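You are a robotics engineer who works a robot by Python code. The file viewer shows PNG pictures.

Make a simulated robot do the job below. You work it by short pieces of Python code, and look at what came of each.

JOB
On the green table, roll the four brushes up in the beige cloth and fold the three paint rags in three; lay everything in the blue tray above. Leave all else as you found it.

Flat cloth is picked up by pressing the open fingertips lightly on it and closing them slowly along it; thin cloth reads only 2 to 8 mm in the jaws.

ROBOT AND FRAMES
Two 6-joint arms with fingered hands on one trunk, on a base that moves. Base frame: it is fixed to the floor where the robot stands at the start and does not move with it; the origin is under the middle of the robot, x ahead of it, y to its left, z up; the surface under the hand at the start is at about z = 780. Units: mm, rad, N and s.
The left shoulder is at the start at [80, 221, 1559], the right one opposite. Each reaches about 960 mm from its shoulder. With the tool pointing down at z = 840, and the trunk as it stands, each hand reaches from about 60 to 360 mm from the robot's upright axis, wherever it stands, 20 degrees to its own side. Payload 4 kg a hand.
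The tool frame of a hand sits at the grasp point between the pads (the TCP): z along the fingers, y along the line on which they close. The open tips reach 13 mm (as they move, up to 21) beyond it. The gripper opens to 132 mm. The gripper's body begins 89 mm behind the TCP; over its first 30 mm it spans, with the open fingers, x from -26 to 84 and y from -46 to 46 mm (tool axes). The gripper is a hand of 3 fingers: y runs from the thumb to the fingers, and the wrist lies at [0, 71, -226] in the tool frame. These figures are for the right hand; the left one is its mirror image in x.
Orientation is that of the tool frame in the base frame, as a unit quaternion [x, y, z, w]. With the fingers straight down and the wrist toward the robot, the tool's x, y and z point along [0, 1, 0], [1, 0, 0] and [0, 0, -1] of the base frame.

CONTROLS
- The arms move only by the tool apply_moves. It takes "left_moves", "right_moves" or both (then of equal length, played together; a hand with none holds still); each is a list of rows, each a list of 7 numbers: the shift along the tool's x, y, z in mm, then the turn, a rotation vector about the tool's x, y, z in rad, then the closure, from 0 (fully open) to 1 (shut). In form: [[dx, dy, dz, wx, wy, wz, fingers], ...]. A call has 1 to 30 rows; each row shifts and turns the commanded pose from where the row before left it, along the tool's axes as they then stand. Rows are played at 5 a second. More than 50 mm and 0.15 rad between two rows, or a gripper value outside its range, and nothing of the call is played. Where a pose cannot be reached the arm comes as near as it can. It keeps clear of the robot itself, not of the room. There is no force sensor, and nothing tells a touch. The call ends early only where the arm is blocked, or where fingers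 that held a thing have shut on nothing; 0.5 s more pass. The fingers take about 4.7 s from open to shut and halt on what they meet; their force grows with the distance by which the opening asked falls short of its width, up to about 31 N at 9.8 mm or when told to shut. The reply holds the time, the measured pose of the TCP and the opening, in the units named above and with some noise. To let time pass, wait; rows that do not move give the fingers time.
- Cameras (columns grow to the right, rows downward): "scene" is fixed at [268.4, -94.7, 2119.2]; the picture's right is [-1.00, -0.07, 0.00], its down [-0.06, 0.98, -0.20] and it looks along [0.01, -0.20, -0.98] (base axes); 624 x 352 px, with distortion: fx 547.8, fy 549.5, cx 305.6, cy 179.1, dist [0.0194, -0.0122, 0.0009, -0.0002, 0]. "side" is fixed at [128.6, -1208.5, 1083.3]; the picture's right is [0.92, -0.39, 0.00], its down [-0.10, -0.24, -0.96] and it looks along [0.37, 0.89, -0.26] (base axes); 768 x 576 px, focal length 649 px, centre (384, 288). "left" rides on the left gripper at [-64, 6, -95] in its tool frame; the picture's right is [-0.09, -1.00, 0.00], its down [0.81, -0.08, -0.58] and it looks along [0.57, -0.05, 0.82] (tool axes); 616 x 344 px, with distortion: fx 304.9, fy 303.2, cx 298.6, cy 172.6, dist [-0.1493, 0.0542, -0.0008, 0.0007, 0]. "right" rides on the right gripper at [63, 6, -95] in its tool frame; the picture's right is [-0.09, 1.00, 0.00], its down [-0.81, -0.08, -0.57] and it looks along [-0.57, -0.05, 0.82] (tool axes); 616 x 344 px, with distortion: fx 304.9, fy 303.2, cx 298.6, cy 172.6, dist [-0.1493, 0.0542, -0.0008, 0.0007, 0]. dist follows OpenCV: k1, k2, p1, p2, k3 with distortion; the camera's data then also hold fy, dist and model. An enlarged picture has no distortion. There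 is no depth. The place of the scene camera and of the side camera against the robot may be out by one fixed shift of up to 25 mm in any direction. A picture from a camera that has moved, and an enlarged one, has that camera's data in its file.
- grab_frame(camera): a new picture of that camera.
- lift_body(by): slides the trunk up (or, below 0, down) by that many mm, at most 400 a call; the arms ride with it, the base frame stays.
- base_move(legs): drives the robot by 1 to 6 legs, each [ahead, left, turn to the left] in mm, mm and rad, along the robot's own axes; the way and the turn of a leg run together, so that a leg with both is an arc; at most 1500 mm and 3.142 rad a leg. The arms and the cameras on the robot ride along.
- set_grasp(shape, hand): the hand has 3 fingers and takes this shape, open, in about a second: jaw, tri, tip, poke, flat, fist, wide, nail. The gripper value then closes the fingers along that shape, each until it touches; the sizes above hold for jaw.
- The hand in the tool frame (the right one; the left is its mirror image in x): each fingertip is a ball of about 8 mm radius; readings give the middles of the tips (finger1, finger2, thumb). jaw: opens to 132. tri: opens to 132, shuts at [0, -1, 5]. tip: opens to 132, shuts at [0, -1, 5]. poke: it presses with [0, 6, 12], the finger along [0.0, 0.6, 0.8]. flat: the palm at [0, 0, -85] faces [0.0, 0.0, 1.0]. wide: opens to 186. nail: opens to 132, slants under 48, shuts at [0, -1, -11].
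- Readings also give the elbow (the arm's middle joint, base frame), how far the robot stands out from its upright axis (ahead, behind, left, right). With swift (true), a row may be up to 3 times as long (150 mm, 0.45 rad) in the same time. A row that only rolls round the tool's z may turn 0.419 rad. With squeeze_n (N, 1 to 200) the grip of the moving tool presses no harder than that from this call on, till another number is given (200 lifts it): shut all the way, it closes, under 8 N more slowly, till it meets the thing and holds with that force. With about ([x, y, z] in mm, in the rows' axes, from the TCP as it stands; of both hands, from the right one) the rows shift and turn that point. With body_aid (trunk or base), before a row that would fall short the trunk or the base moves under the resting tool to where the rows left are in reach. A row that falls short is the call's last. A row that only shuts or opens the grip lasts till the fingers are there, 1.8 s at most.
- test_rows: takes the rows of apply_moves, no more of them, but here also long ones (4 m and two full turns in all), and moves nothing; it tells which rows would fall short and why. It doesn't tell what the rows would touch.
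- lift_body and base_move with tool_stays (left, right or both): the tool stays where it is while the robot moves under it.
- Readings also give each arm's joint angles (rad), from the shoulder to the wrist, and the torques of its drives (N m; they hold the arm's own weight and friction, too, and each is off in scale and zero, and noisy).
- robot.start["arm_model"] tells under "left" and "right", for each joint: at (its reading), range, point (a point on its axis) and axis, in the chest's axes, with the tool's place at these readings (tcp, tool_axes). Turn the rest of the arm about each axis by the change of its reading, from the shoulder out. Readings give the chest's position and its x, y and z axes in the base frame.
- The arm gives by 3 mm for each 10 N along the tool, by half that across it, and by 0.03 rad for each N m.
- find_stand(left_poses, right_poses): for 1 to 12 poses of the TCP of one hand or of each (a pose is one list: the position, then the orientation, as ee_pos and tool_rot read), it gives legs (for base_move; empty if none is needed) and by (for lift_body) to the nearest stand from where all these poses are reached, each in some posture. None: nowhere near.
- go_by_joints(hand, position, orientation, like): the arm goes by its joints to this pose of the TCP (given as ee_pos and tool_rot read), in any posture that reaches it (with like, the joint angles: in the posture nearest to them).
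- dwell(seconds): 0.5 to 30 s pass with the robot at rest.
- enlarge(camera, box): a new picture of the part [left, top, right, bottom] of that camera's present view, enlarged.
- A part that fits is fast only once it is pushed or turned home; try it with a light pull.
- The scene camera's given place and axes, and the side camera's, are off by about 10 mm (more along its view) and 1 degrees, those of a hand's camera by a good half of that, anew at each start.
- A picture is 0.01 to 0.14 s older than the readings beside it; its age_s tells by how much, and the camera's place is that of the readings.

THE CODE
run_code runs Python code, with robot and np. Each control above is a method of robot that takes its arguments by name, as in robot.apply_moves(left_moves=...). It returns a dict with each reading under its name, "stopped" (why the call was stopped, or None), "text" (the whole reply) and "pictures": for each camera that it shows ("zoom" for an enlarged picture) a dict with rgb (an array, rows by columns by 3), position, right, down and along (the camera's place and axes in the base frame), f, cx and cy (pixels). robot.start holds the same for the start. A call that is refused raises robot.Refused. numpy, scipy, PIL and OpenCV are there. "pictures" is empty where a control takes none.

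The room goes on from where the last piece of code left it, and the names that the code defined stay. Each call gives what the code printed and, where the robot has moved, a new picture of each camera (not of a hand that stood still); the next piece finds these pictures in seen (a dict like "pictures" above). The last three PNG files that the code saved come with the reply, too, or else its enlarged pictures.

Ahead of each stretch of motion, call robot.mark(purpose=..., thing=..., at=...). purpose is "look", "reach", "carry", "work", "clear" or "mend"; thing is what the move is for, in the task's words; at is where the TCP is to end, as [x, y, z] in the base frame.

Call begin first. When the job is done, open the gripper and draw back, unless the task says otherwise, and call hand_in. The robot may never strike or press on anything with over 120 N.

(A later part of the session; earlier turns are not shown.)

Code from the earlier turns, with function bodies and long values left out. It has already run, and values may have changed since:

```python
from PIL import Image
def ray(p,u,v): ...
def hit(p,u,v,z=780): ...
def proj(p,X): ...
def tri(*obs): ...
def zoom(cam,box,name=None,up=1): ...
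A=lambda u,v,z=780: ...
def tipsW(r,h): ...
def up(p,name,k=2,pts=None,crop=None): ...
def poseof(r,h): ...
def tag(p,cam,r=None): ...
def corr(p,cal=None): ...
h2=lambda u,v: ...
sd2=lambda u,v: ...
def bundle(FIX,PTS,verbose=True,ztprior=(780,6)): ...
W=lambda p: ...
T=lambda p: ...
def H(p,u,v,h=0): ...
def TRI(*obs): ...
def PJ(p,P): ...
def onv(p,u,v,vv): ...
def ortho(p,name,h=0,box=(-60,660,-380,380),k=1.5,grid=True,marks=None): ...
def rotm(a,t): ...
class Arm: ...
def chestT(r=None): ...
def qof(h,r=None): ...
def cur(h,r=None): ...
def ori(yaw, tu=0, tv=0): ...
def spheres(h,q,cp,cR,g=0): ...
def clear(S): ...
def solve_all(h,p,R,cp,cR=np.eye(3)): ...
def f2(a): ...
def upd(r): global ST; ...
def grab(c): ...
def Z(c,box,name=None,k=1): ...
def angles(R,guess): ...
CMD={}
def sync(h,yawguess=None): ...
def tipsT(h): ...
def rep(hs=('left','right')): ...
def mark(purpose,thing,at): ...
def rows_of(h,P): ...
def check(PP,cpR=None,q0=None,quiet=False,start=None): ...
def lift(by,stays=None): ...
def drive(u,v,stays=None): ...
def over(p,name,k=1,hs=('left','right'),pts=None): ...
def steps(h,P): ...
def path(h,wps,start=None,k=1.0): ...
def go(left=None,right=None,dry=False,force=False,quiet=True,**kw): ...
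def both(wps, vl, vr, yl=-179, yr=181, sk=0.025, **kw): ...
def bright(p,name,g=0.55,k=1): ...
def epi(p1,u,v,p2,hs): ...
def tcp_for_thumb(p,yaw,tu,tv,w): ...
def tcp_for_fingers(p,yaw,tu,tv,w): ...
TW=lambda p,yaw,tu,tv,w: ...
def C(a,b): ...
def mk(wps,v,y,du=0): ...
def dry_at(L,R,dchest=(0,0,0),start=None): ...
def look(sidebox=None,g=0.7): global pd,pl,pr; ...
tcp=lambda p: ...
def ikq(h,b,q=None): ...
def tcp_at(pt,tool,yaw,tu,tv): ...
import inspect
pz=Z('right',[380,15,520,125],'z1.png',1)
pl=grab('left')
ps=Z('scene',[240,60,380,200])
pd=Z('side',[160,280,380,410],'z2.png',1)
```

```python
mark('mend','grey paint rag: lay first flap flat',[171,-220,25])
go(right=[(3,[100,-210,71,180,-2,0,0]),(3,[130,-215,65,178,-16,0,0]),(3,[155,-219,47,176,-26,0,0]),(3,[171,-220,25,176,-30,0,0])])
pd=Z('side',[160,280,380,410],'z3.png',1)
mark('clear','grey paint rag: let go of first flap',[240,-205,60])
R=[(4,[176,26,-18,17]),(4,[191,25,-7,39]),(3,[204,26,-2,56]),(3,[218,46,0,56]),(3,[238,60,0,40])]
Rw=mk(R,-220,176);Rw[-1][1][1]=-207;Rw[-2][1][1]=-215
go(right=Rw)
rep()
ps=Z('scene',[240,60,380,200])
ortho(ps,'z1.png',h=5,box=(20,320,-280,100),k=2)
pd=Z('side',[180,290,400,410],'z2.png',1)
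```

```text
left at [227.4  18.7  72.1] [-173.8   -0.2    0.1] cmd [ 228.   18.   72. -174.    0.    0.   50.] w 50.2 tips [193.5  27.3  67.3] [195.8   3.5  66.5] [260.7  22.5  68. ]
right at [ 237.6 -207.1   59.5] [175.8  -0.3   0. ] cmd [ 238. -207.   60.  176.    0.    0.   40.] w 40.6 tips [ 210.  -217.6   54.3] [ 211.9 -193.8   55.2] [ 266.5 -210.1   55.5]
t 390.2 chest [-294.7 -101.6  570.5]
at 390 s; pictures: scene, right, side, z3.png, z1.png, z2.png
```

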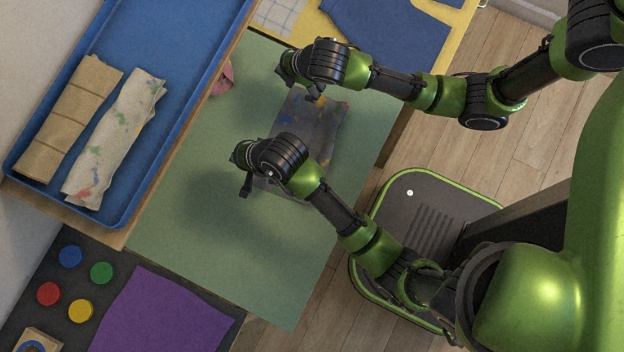

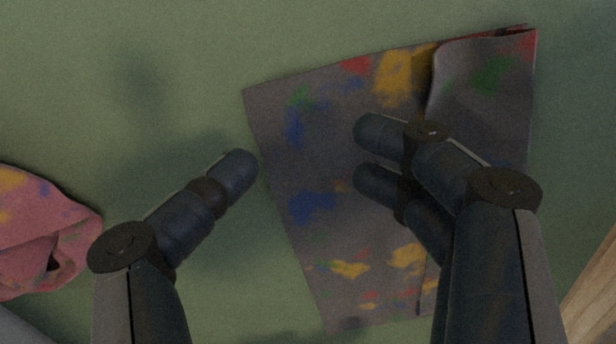

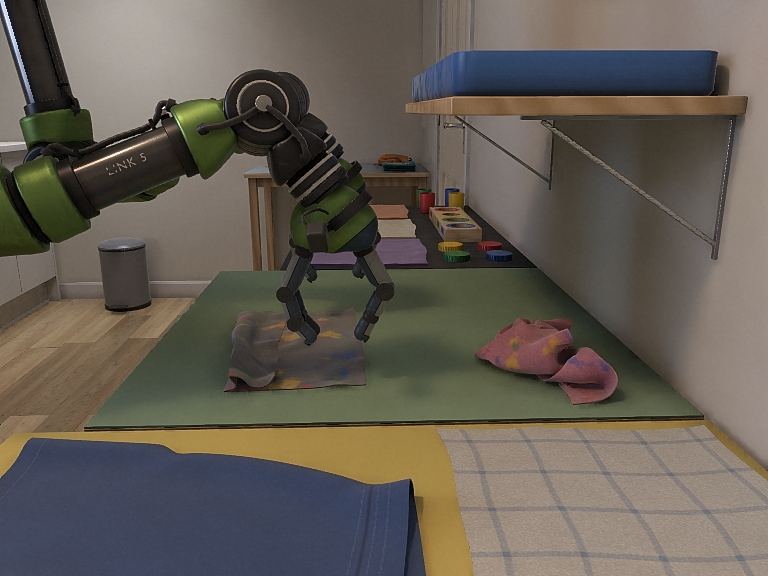

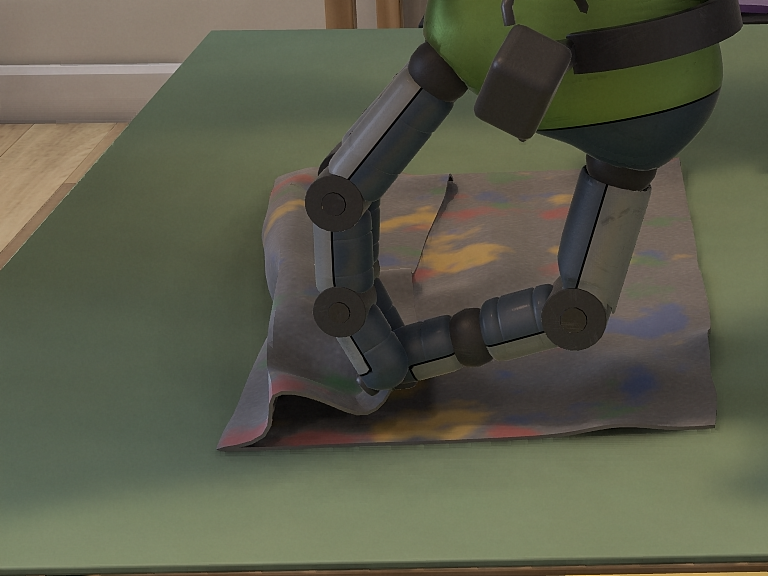

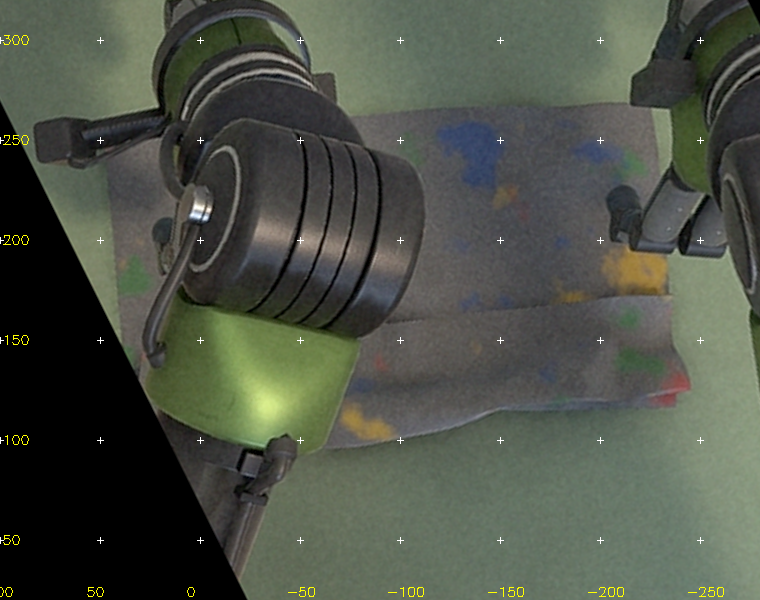

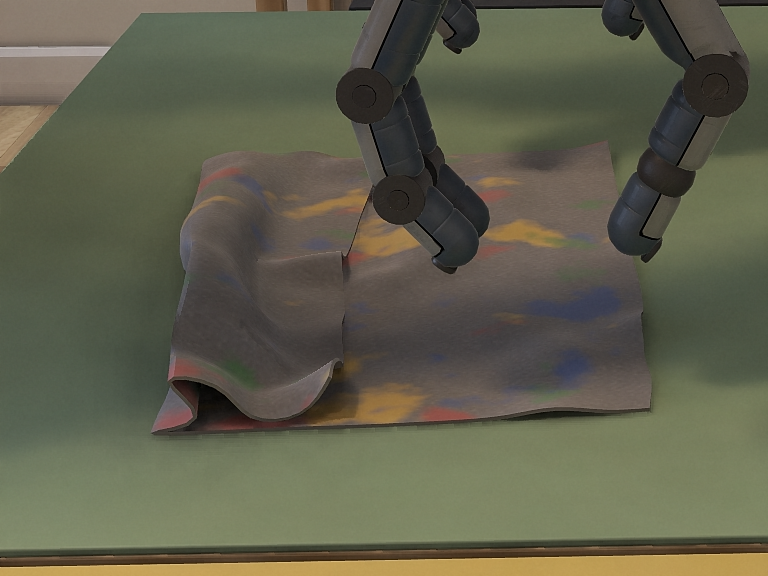

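```python
pl=grab('left');pr=grab('right')
a=ortho(pl,None,h=3,box=(60,320,-120,100),k=2);b=ortho(pr,None,h=3,box=(60,320,-280,-60),k=2)
Image.fromarray(np.hstack([a,b])).save('z1.png')
print(H(pr,243,90,3))
```

```text
[ 267.3 -226.4    3. ]
at 390 s; pictures: z1.png
```

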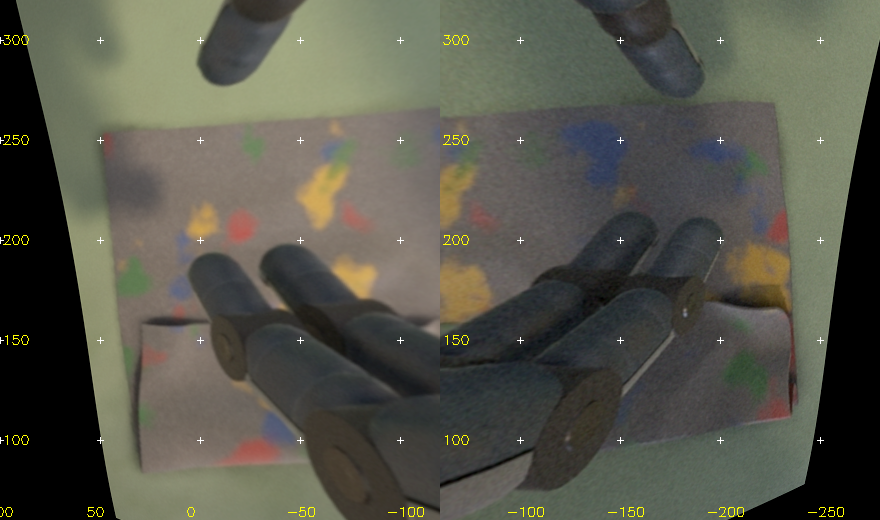

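```python
mark('reach','grey paint rag: far edge',[245,24,12])
P=[(4,[0,34,0,24]),(3,[0,12.3,0,24]),(9,[0,10,0,0]),(2,[0,10,0,0])]
go(left=mk(P,24,-176,245),right=mk(P,-205,180,258),squeeze_n=200)
rep()
look([180,290,400,410],0.9)
```

```text
left at [244.4  23.8  12.5] [-175.8    0.3   -0.3] cmd [ 245.   24.   10. -176.    0.    0.    0.] w 6.2 tips [240.6  35.7  10.8] [242.6  12.   11.7] [247.8  24.1  13.4]
right at [ 257.5 -204.5   12.5] [179.7   0.1   0.2] cmd [ 258. -205.   10.  180.    0.    0.    0.] w 8.8 tips [ 250.9 -216.1   10.6] [ 251.  -193.3   10.3] [ 261.9 -204.5   12.4]
t 394.7 chest [-296.2 -101.7  570.6]
at 395 s; pictures: scene, right, left, side, z1.png, z2.png, z3.png
```

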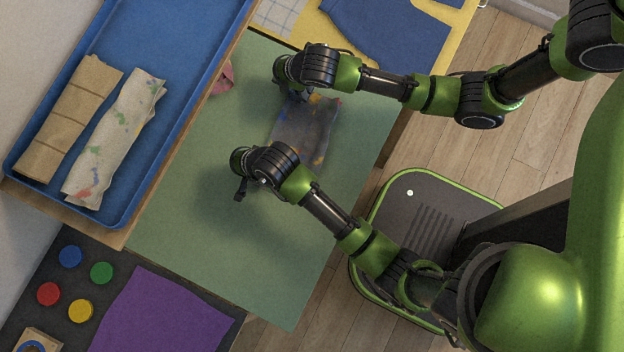

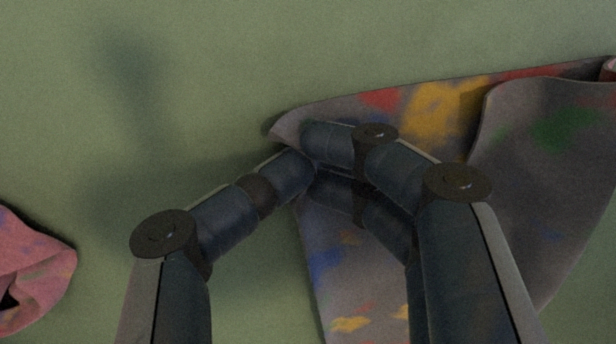

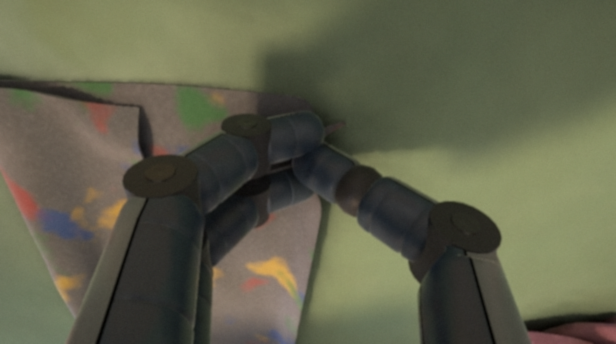

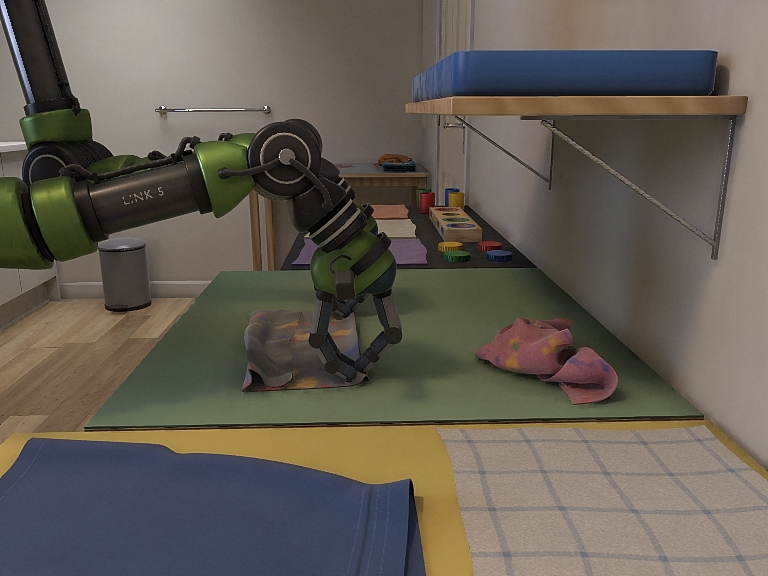

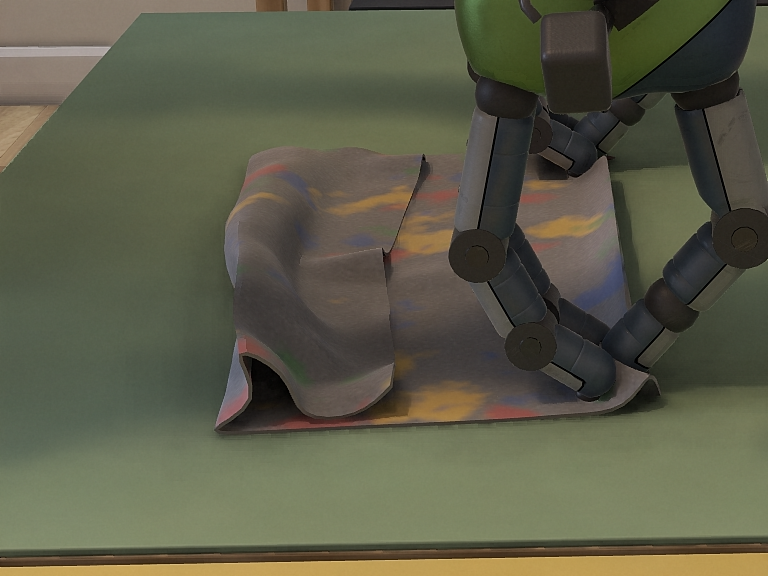

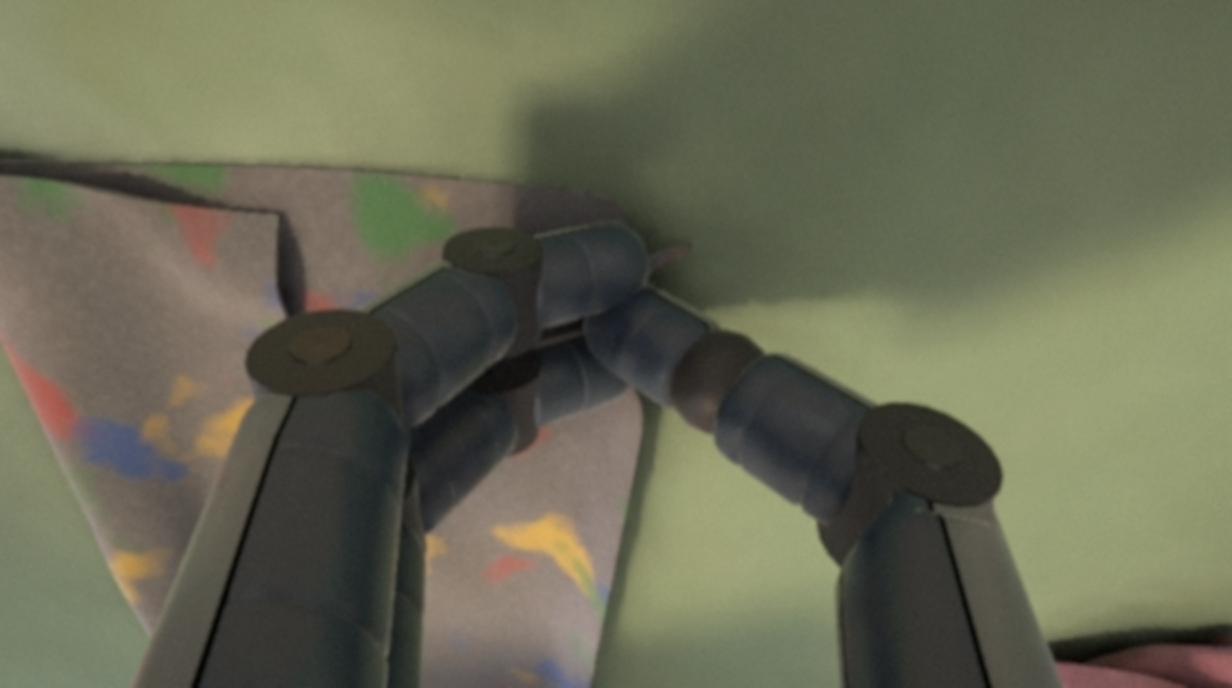

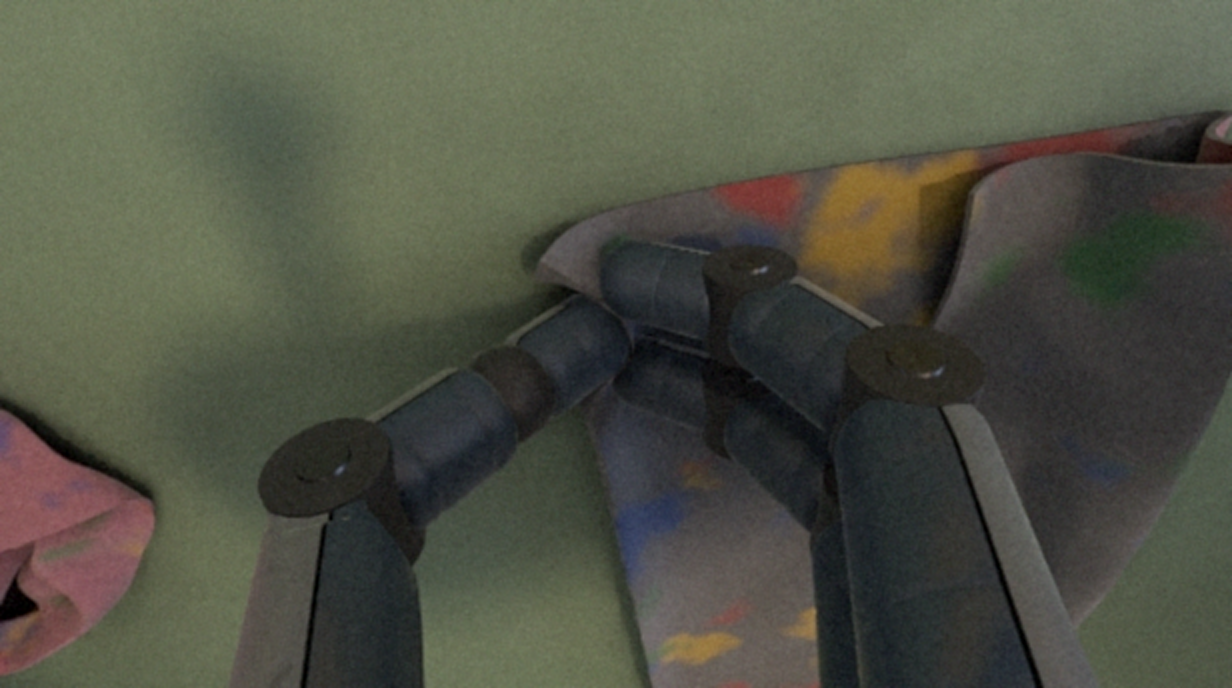

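```python
print('R flap edge',onv(pd,392,365,-230),H(pr,467,165,8),'R near',onv(pd,216,430,-236))
print('L flap edge',H(pl,140,106,8),'L near',H(pl,0,165,8))
ps=Z('scene',[240,60,380,200])
ortho(ps,'z1.png',h=5,box=(20,320,-280,100),k=2)
```

```text
R flap edge [ 190.5 -230.    19.5] [ 187.4 -196.7    8. ] R near [ 136.7 -236.     1.6]
L flap edge [179.1  35.3   8. ] L near [109.8  -2.    8. ]
at 395 s; pictures: z1.png
```

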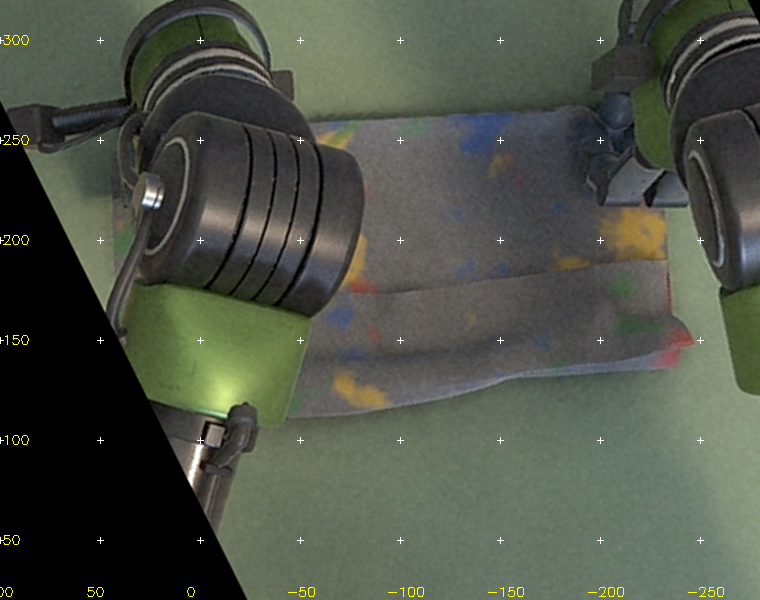

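```python
mark('work','grey paint rag: second fold',[159,19,31])
def mk2(wps,v,y,u0,sl=0.06): return [(n,[w[0]+u0,v+sl*w[0],w[1],y,w[2],0,w[3]]) for n,w in wps]
P=[(4,[-2,30,20,0]),(4,[-22,44,33,0]),(4,[-62,43,35,0]),(3,[-86,32,32,0])]
go(left=mk2(P,24,-176,245),right=mk2(P,-205,180,258))
rep()
look([180,290,400,410],0.9)
```

```text
STOPPED: stopped in row 14 (left hand): the held thing left the tool; the commanded pose is now the measured one
left at [167.6  19.8  37.3] [-176.    33.7    0. ] cmd [ 167.6   19.8   37.3 -176.    33.7    0.     0. ] w 0.0 tips [167.4  31.7  30.6] [168.4   8.   32.5] [171.7  20.2  37.3]
right at [ 179.9 -209.1   37.4] [179.9  33.5  -0.1] cmd [ 179.9 -209.1   37.4  179.9   33.5   -0.1    0. ] w 8.0 tips [ 175.5 -221.1   30.9] [ 175.7 -198.    32. ] [ 182.7 -209.7   40.2]
t 398.0 chest [-296.2 -101.6  570.5]
Traceback (most recent call last):
  File "code173", line 4, in <module>
    go(left=mk2(P,24,-176,245),right=mk2(P,-205,180,258))
    ~~^^^^^^^^^^^^^^^^^^^^^^^^^^^^^^^^^^^^^^^^^^^^^^^^^^^
  File "code30", line 30, in go
    rep();raise Exception('stopped')
          ^^^^^^^^^^^^^^^^^^^^^^^^^^
Exception: stopped
at 398 s; pictures: scene, right, left, side
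```

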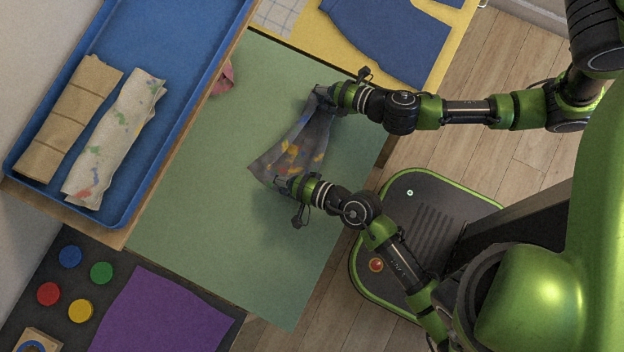

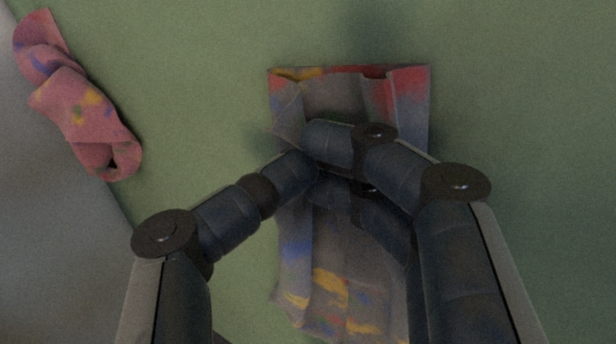

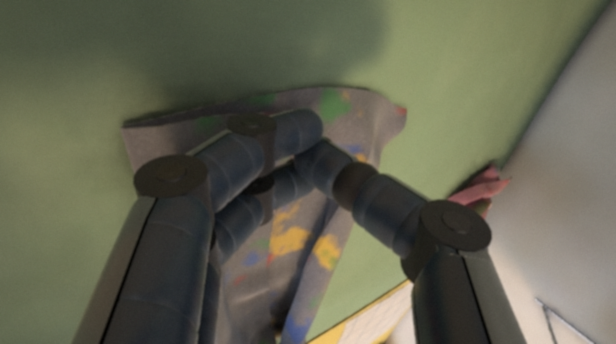

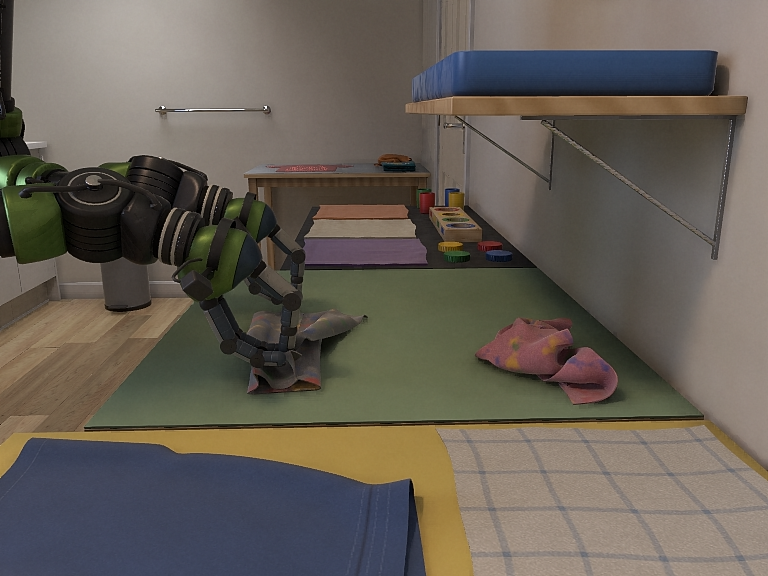

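```python
ps=Z('scene',[235,70,365,200])
ortho(ps,'z1.png',h=8,box=(20,320,-280,100),k=2)
pd=Z('side',[230,290,390,410],'z2.png',1)
pz=Z('left',[270,70,430,200],'z3.png',2)
print(pz['rgb'].shape)
```

```text
(346, 616, 3)
at 398 s; pictures: z1.png, z2.png, z3.png
```

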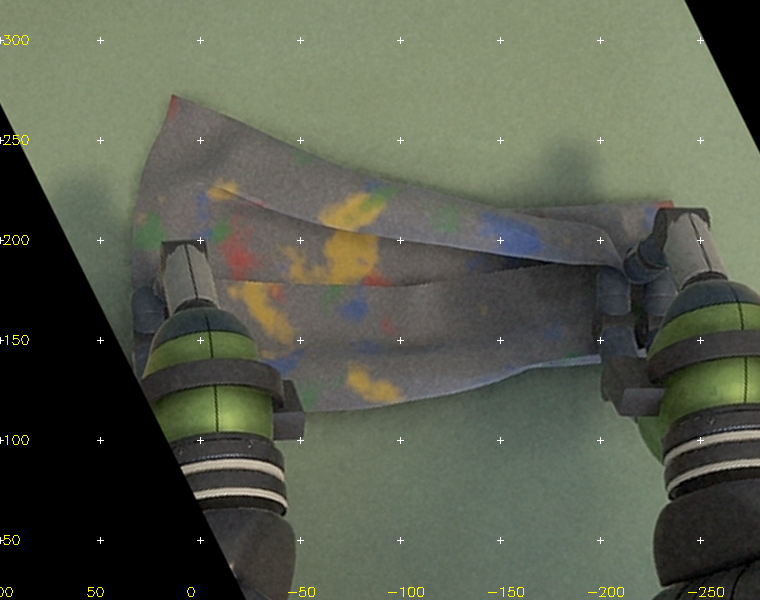

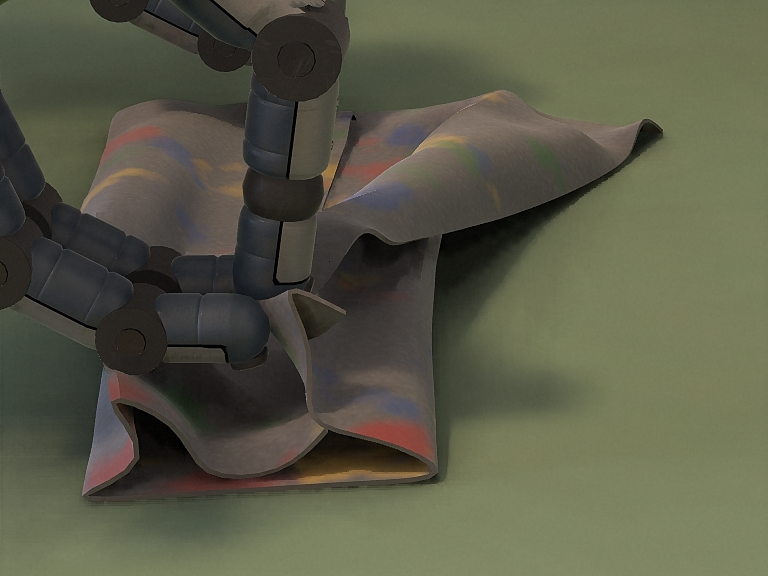

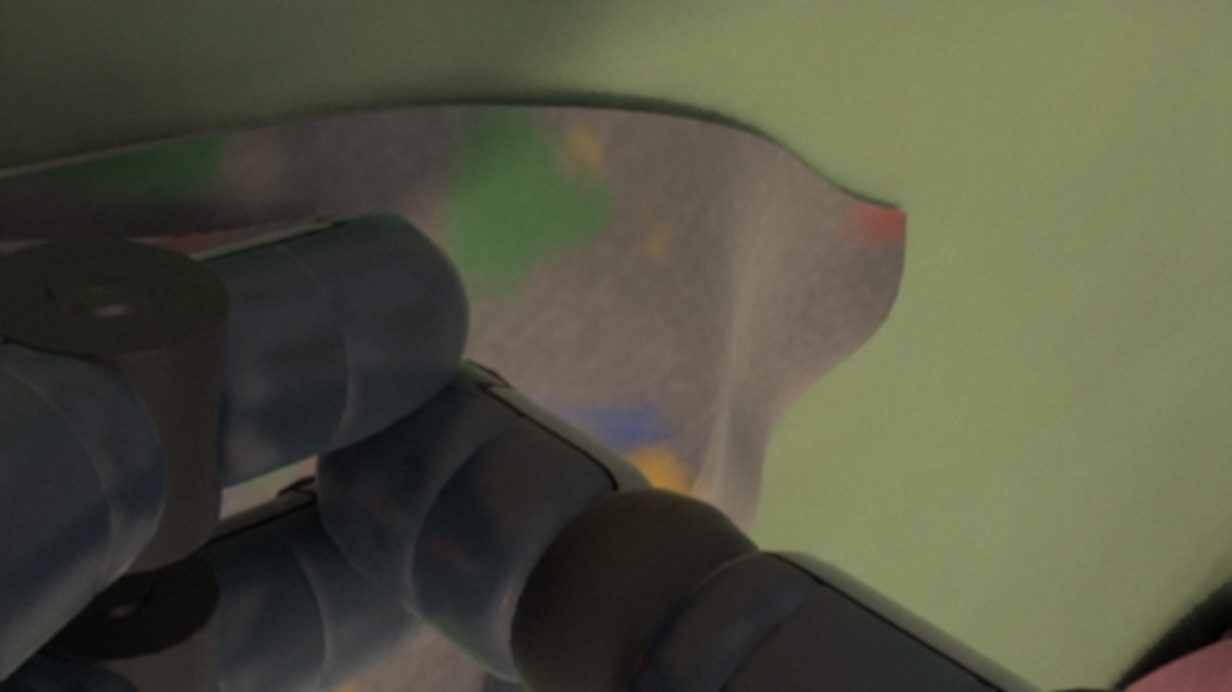

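```python
print('corner',TRI((pz,903/2,212/2),(pd,662,130)))
print('arch',TRI((pz,890/2,315/2),(pd,645,120)))
print('edge',TRI((pz,775/2,420/2),(pd,625,160)))
print('ridge',TRI((pz,690/2,490/2),(pd,497,93)))
for q in [(500,103),(650,115),(750,135),(840,190),(903,212)]: print(q,H(pz,q[0]/2,q[1]/2,4))
a=ortho(ps,None,h=8,box=(170,300,-90,70),k=5);Image.fromarray(a).save('z1.png')
pd2=Z('side',[315,300,385,345],'z2.png',1)
```

```text
corner (array([274.3,  14.2,   1.6]), array([0.4, 0.4]))
arch (array([269.2,   3.6,   8.3]), array([0.5, 0.5]))
edge (array([263.1, -14.6,   1.9]), array([0.4, 0.4]))
ridge (array([225.8,  -5.6,  19.9]), array([0.2, 0.2]))
(500, 103) [200.1  34.4   4. ]
(650, 115) [220.9  31.8   4. ]
(750, 135) [237.4  28.3   4. ]
(840, 190) [256.8  19.9   4. ]
(903, 212) [271.2  15.5   4. ]
at 398 s; pictures: z1.png, z2.png
```

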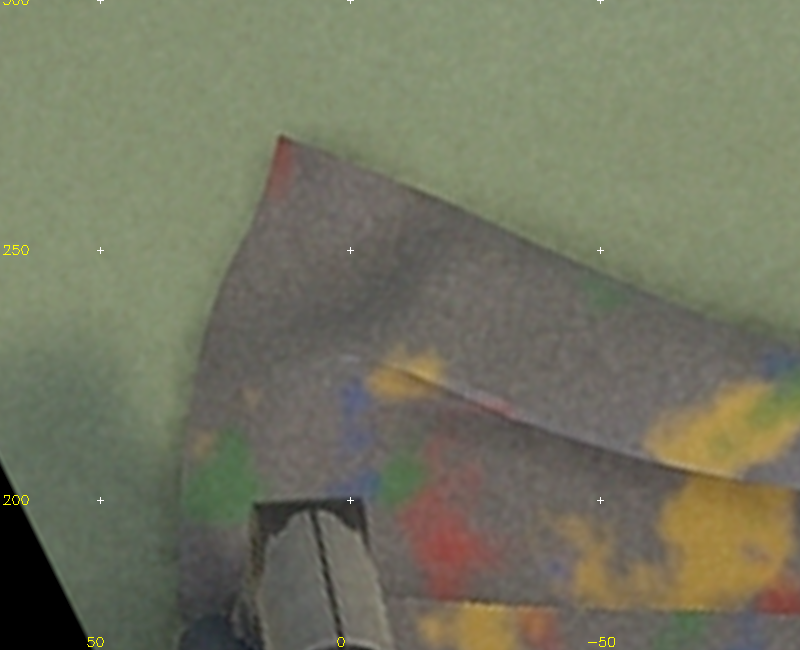

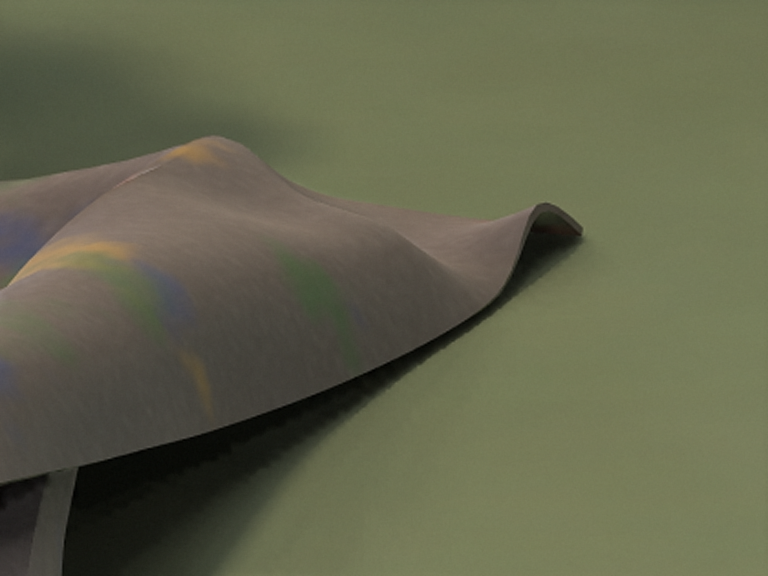

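```python
import linecache
ks=[k for k in linecache.cache if str(k).startswith('code')]
print(len(ks))
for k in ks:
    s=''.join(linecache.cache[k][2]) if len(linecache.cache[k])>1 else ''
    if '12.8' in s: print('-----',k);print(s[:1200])
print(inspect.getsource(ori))
```

```text
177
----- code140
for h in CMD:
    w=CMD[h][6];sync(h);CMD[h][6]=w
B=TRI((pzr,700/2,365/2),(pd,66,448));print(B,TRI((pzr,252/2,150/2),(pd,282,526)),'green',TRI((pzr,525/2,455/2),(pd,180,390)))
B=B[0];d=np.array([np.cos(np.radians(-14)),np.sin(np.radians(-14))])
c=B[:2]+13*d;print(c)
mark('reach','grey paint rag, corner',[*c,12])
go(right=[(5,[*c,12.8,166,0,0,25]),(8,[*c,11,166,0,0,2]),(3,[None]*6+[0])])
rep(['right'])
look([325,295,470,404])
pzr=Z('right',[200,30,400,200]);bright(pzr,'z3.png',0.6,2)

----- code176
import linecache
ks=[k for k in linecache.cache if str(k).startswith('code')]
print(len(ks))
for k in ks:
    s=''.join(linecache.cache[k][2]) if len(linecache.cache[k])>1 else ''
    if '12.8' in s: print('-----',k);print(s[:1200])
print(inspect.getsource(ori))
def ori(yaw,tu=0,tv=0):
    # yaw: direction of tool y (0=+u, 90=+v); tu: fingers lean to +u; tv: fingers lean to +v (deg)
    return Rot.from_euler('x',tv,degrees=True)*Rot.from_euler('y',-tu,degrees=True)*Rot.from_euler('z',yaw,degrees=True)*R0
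at 398 s; pictures: none, as the robot has not moved
```

```python
CMD['left'][6]=0;CMD['right'][6]=0
mark('mend','grey paint rag: slipped far left corner',[260,4,12])
go(left=[(3,[195,16,56,182-360,24,0,10]),(4,[250,6,46,175-360,5,0,25]),(2,[260,4,28,172-360,0,0,26]),(3,[260,4,12.3,172-360,0,0,26]),(10,[258,4,9.5,172-360,0,0,0]),(3,[None]*6+[0])],squeeze_n=200)
rep()
pl=grab('left');bright(pl,'z2.png',0.8,2)
pd=Z('side',[290,280,410,370],'z1.png',1)
```

```text
left n 25 step 16 0.098 unreach [8, 9, 10, 11, 12, 13, 14, 15, 16, 17, 18, 19, 20, 21, 22, 23, 24] margin [1.41 0.76 0.51 1.96 0.87 0.00] |q5|min 0.63 dq 0.21 clear 47 knuckle/table @24 qend [-0.25 0.11 1.67 -0.09 -1.08 -3.00]
arms 115 wrist/wrist @1
Traceback (most recent call last):
  File "code178", line 3, in <module>
    go(left=[(3,[195,16,56,182-360,24,0,10]),(4,[250,6,46,175-360,5,0,25]),(2,[260,4,28,172-360,0,0,26]),(3,[260,4,12.3,172-360,0,0,26]),(10,[258,4,9.5,172-360,0,0,0]),(3,[None]*6+[0])],squeeze_n=200)
    ~~^^^^^^^^^^^^^^^^^^^^^^^^^^^^^^^^^^^^^^^^^^^^^^^^^^^^^^^^^^^^^^^^^^^^^^^^^^^^^^^^^^^^^^^^^^^^^^^^^^^^^^^^^^^^^^^^^^^^^^^^^^^^^^^^^^^^^^^^^^^^^^^^^^^^^^^^^^^^^^^^^^^^^^^^^^^^^^^^^^^^^^^^^^^^^^^^^^
  File "code30", line 24, in go
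    if not ok and not force: raise Exception('check failed')
                             ^^^^^^^^^^^^^^^^^^^^^^^^^^^^^^^
Exception: check failed
at 398 s; pictures: none, as the robot has not moved
```

```python
go(left=[(3,[195,16,56,-176,24,0,10]),(4,[250,5,46,-176,5,0,25]),(2,[260,2,28,-177,0,0,26]),(3,[260,2,12.3,-177,0,0,26]),(10,[258,2,9.5,-177,0,0,0]),(3,[None]*6+[0])],squeeze_n=200)
rep()
pl=grab('left');bright(pl,'z2.png',0.8,2)
pd=Z('side',[290,280,410,370],'z1.png',1)
```

```text
left at [258.7   1.   12.6] [-177.1    0.    -0.2] cmd [ 258.     2.     9.5 -177.     0.     0.     0. ] w 11.4 tips [252.   12.   10.3] [253.4 -11.5  10.5] [263.9   1.1  14.3]
right at [ 180.2 -209.    37.4] [179.8  33.4   0. ] cmd [ 179.9 -209.1   37.4  179.9   33.5   -0.1    0. ] w 8.0 tips [ 175.8 -221.    30.9] [ 176.  -197.9   32. ] [ 183.  -209.6   40.2]
t 403.7 chest [-296.2 -102.1  570.5]
at 404 s; pictures: scene, left, side, z2.png, z1.png
```

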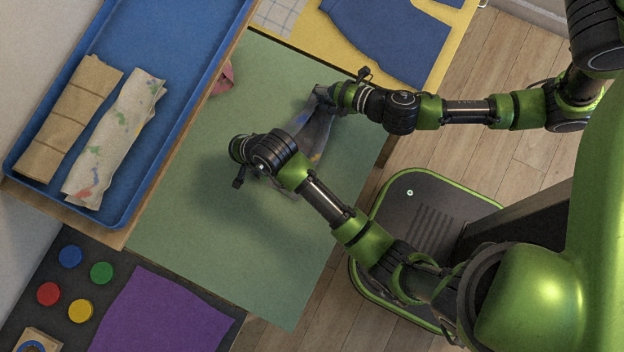

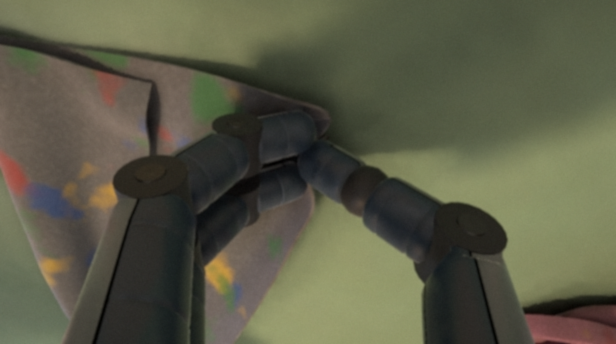

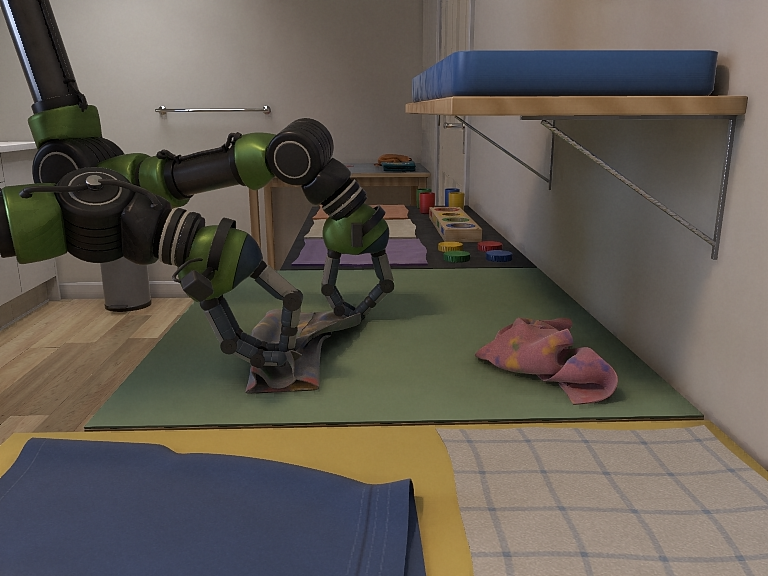

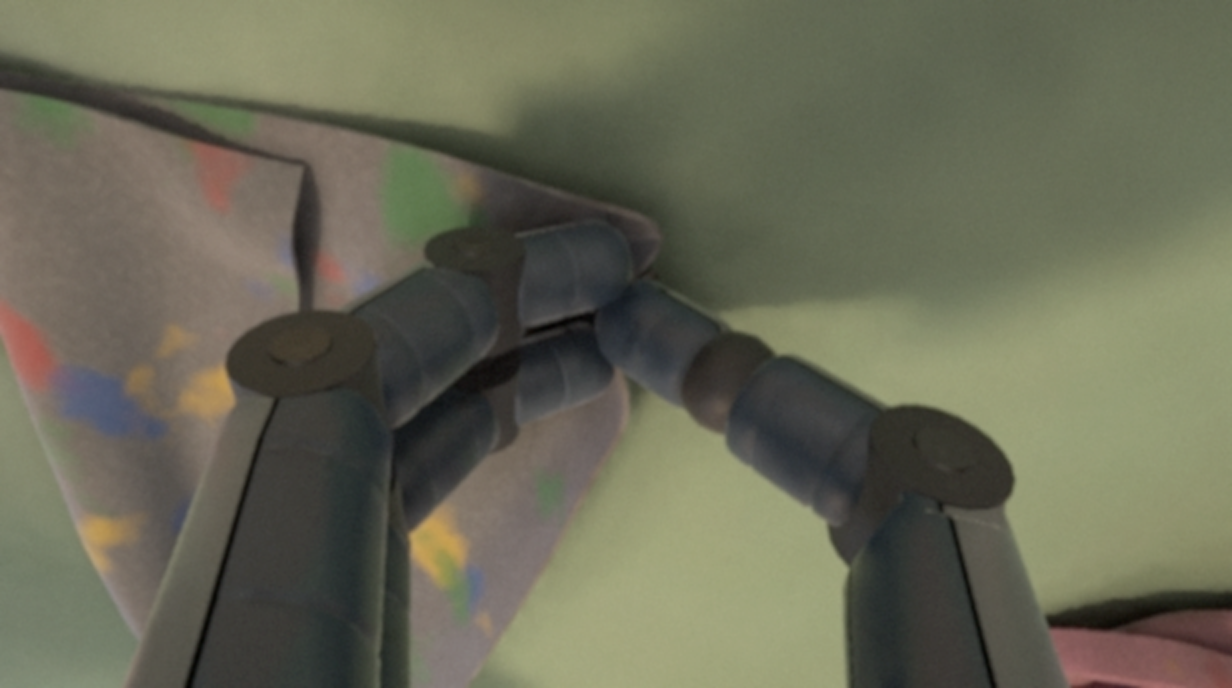

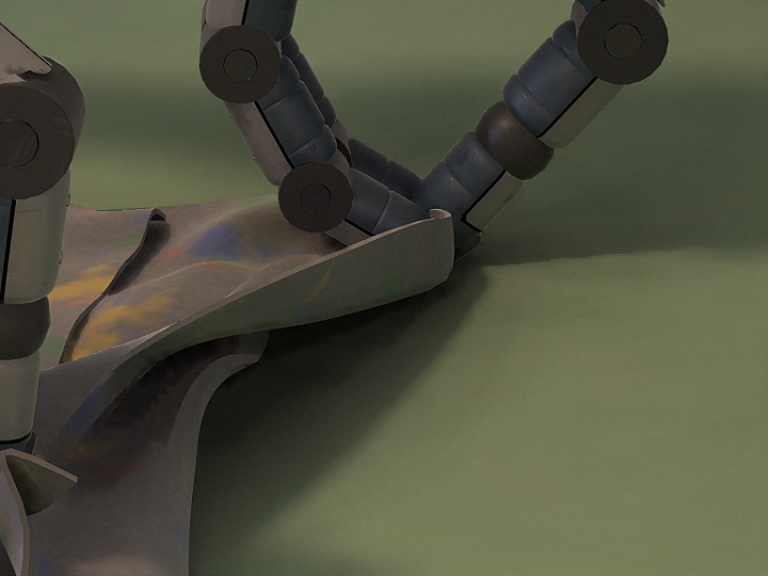

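```python
print('L flap edge',H(pl,152,81,8),'L near',H(pl,0,152,8),H(pl,40,275,8),'side',H(pl,0,28,4),H(pl,200,68,4))
ps=Z('scene',[235,70,365,200])
ortho(ps,'z1.png',h=8,box=(20,320,-280,100),k=2)
```

```text
L flap edge [199.1  23.9   8. ] L near [125.7 -15.    8. ] [ 107.3 -107.5    8. ] side [145.4  35.7   4. ] [215.3  29.    4. ]
at 404 s; pictures: z1.png
```

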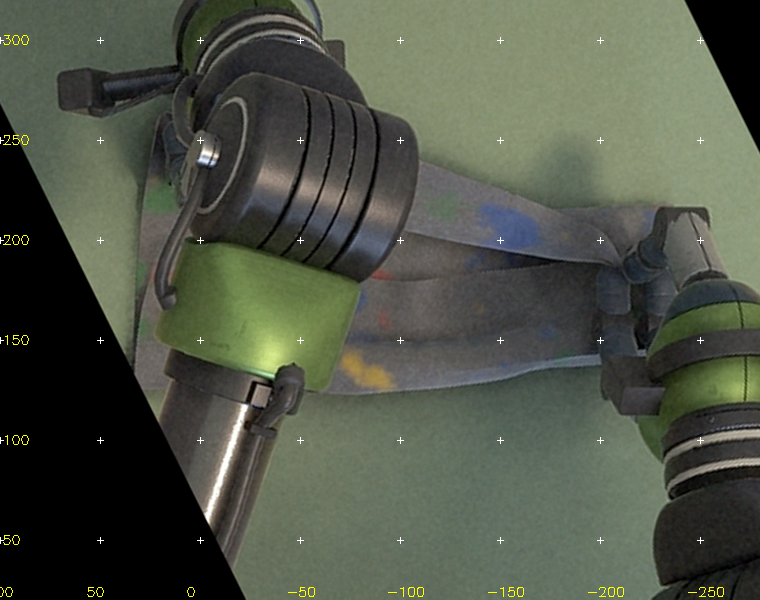

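```python
mark('work','grey paint rag: second fold',[162,16,32])
go(left=[(4,[251,4,38,-176,14,0,0]),(4,[226,10,56,-176,28,0,0]),(4,[190,15,51,-176,33,0,0]),(4,[162,16,33,-176,32,0,0])],
   right=[(8,[180,-209,38,180,33,0,0]),(4,[176,-209,37,180,33,0,0]),(4,[167,-210,34,180,32,0,0])])
rep()
ps=Z('scene',[235,70,365,200])
ortho(ps,'z1.png',h=12,box=(20,320,-280,100),k=2)
pd=Z('side',[210,290,370,410],'z2.png',1)
```

```text
left at [161.9  16.1  32.8] [-176.    32.2    0.1] cmd [ 162.   16.   33. -176.   32.    0.    0.] w 10.4 tips [157.3  27.   27.2] [159.2   3.2  28.6] [165.4  16.5  36.1]
right at [ 166.6 -209.6   34.1] [179.9  32.3   0. ] cmd [ 167. -210.   34.  180.   32.    0.    0.] w 8.0 tips [ 162.8 -221.2   28.9] [ 162.2 -198.5   28.8] [ 169.4 -210.2   36.9]
t 407.3 chest [-296.5 -101.6  570.5]
at 407 s; pictures: scene, right, left, side, z1.png, z2.png
```

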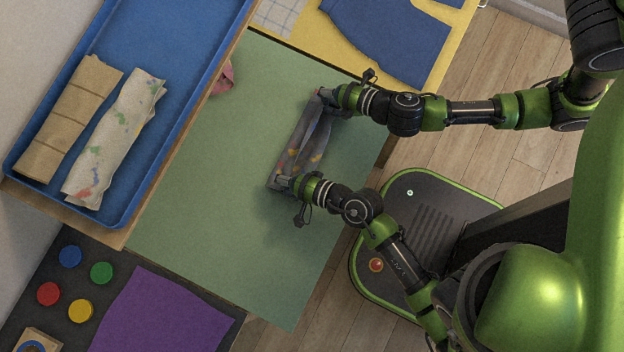

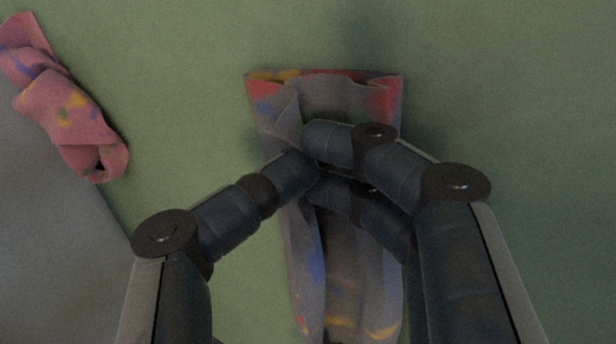

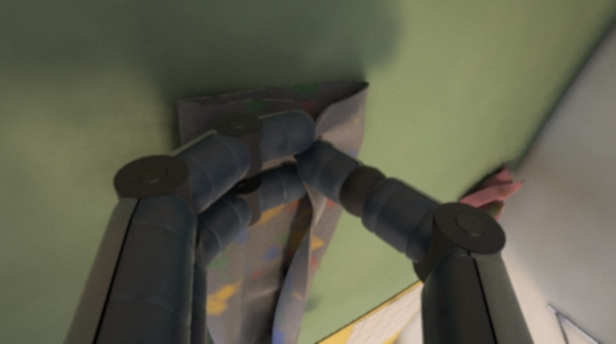

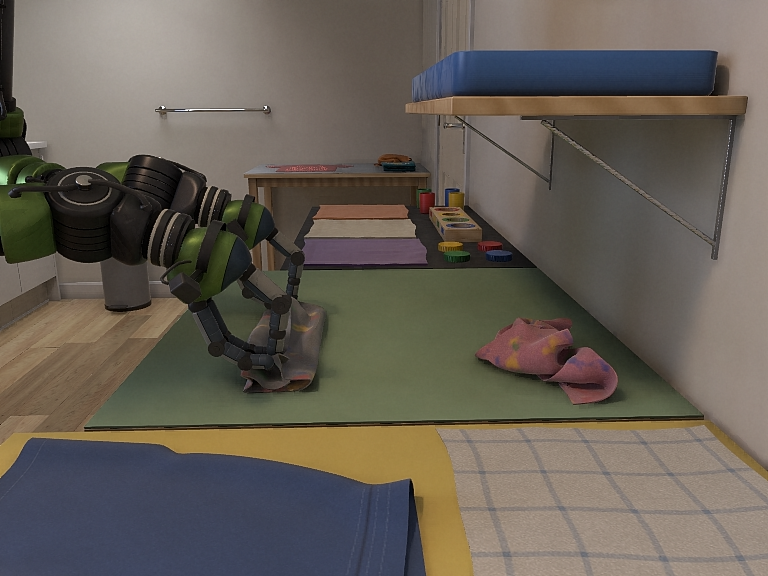

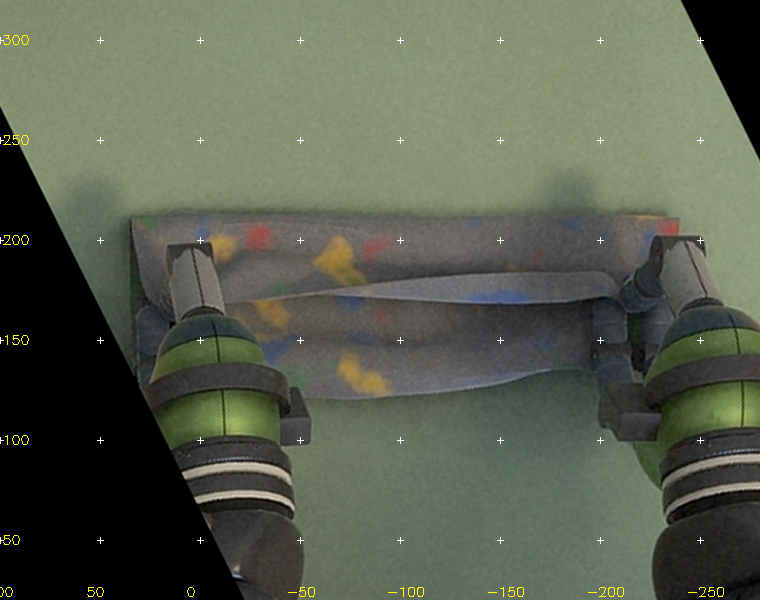

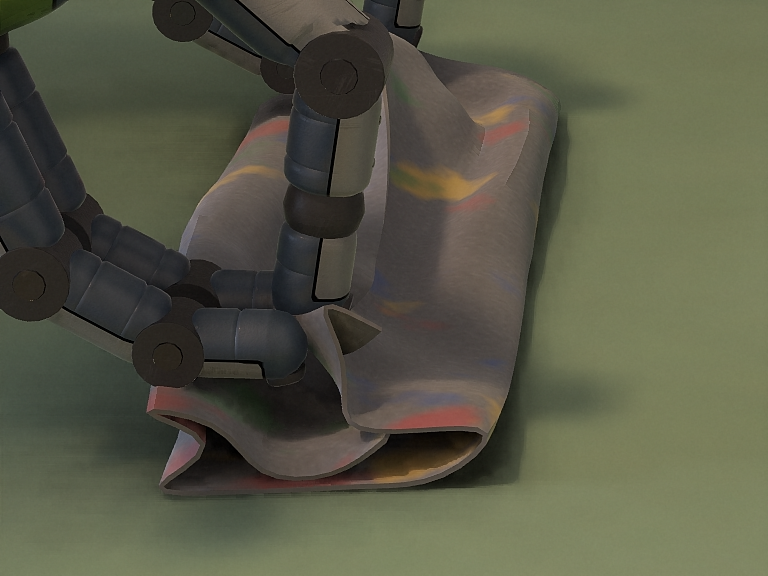

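```python
mark('clear','grey paint rag: let go of second flap',[120,16,32])
L=[(4,[154,32,20,17]),(4,[136,30,7,39]),(4,[118,31,2,56])]
R=[(4,[162,36,20,17]),(4,[158,38,8,39]),(4,[156,39,2,56])]
go(left=mk(L,16,-176),right=mk(R,-210,180))
rep()
ps=Z('scene',[235,70,365,200])
ortho(ps,'z1.png',h=12,box=(20,320,-280,100),k=2)
pd=Z('side',[210,290,370,410],'z2.png',1)
```

```text
left at [118.   15.8  30.3] [-175.9    2.1    0.1] cmd [ 118.   16.   31. -176.    2.    0.   56.] w 55.2 tips [81.2 24.6 24. ] [84.2  0.5 24.5] [154.6  18.4  27.5]
right at [ 156.  -210.4   38.6] [180.1   2.3   0.1] cmd [ 156. -210.   39.  180.    2.    0.   56.] w 55.2 tips [ 121.7 -221.7   32.1] [ 120.5 -198.6   31.5] [ 193.6 -210.6   35.6]
t 410.2 chest [-295.8 -101.6  570.5]
at 410 s; pictures: scene, right, left, side, z1.png, z2.png
```

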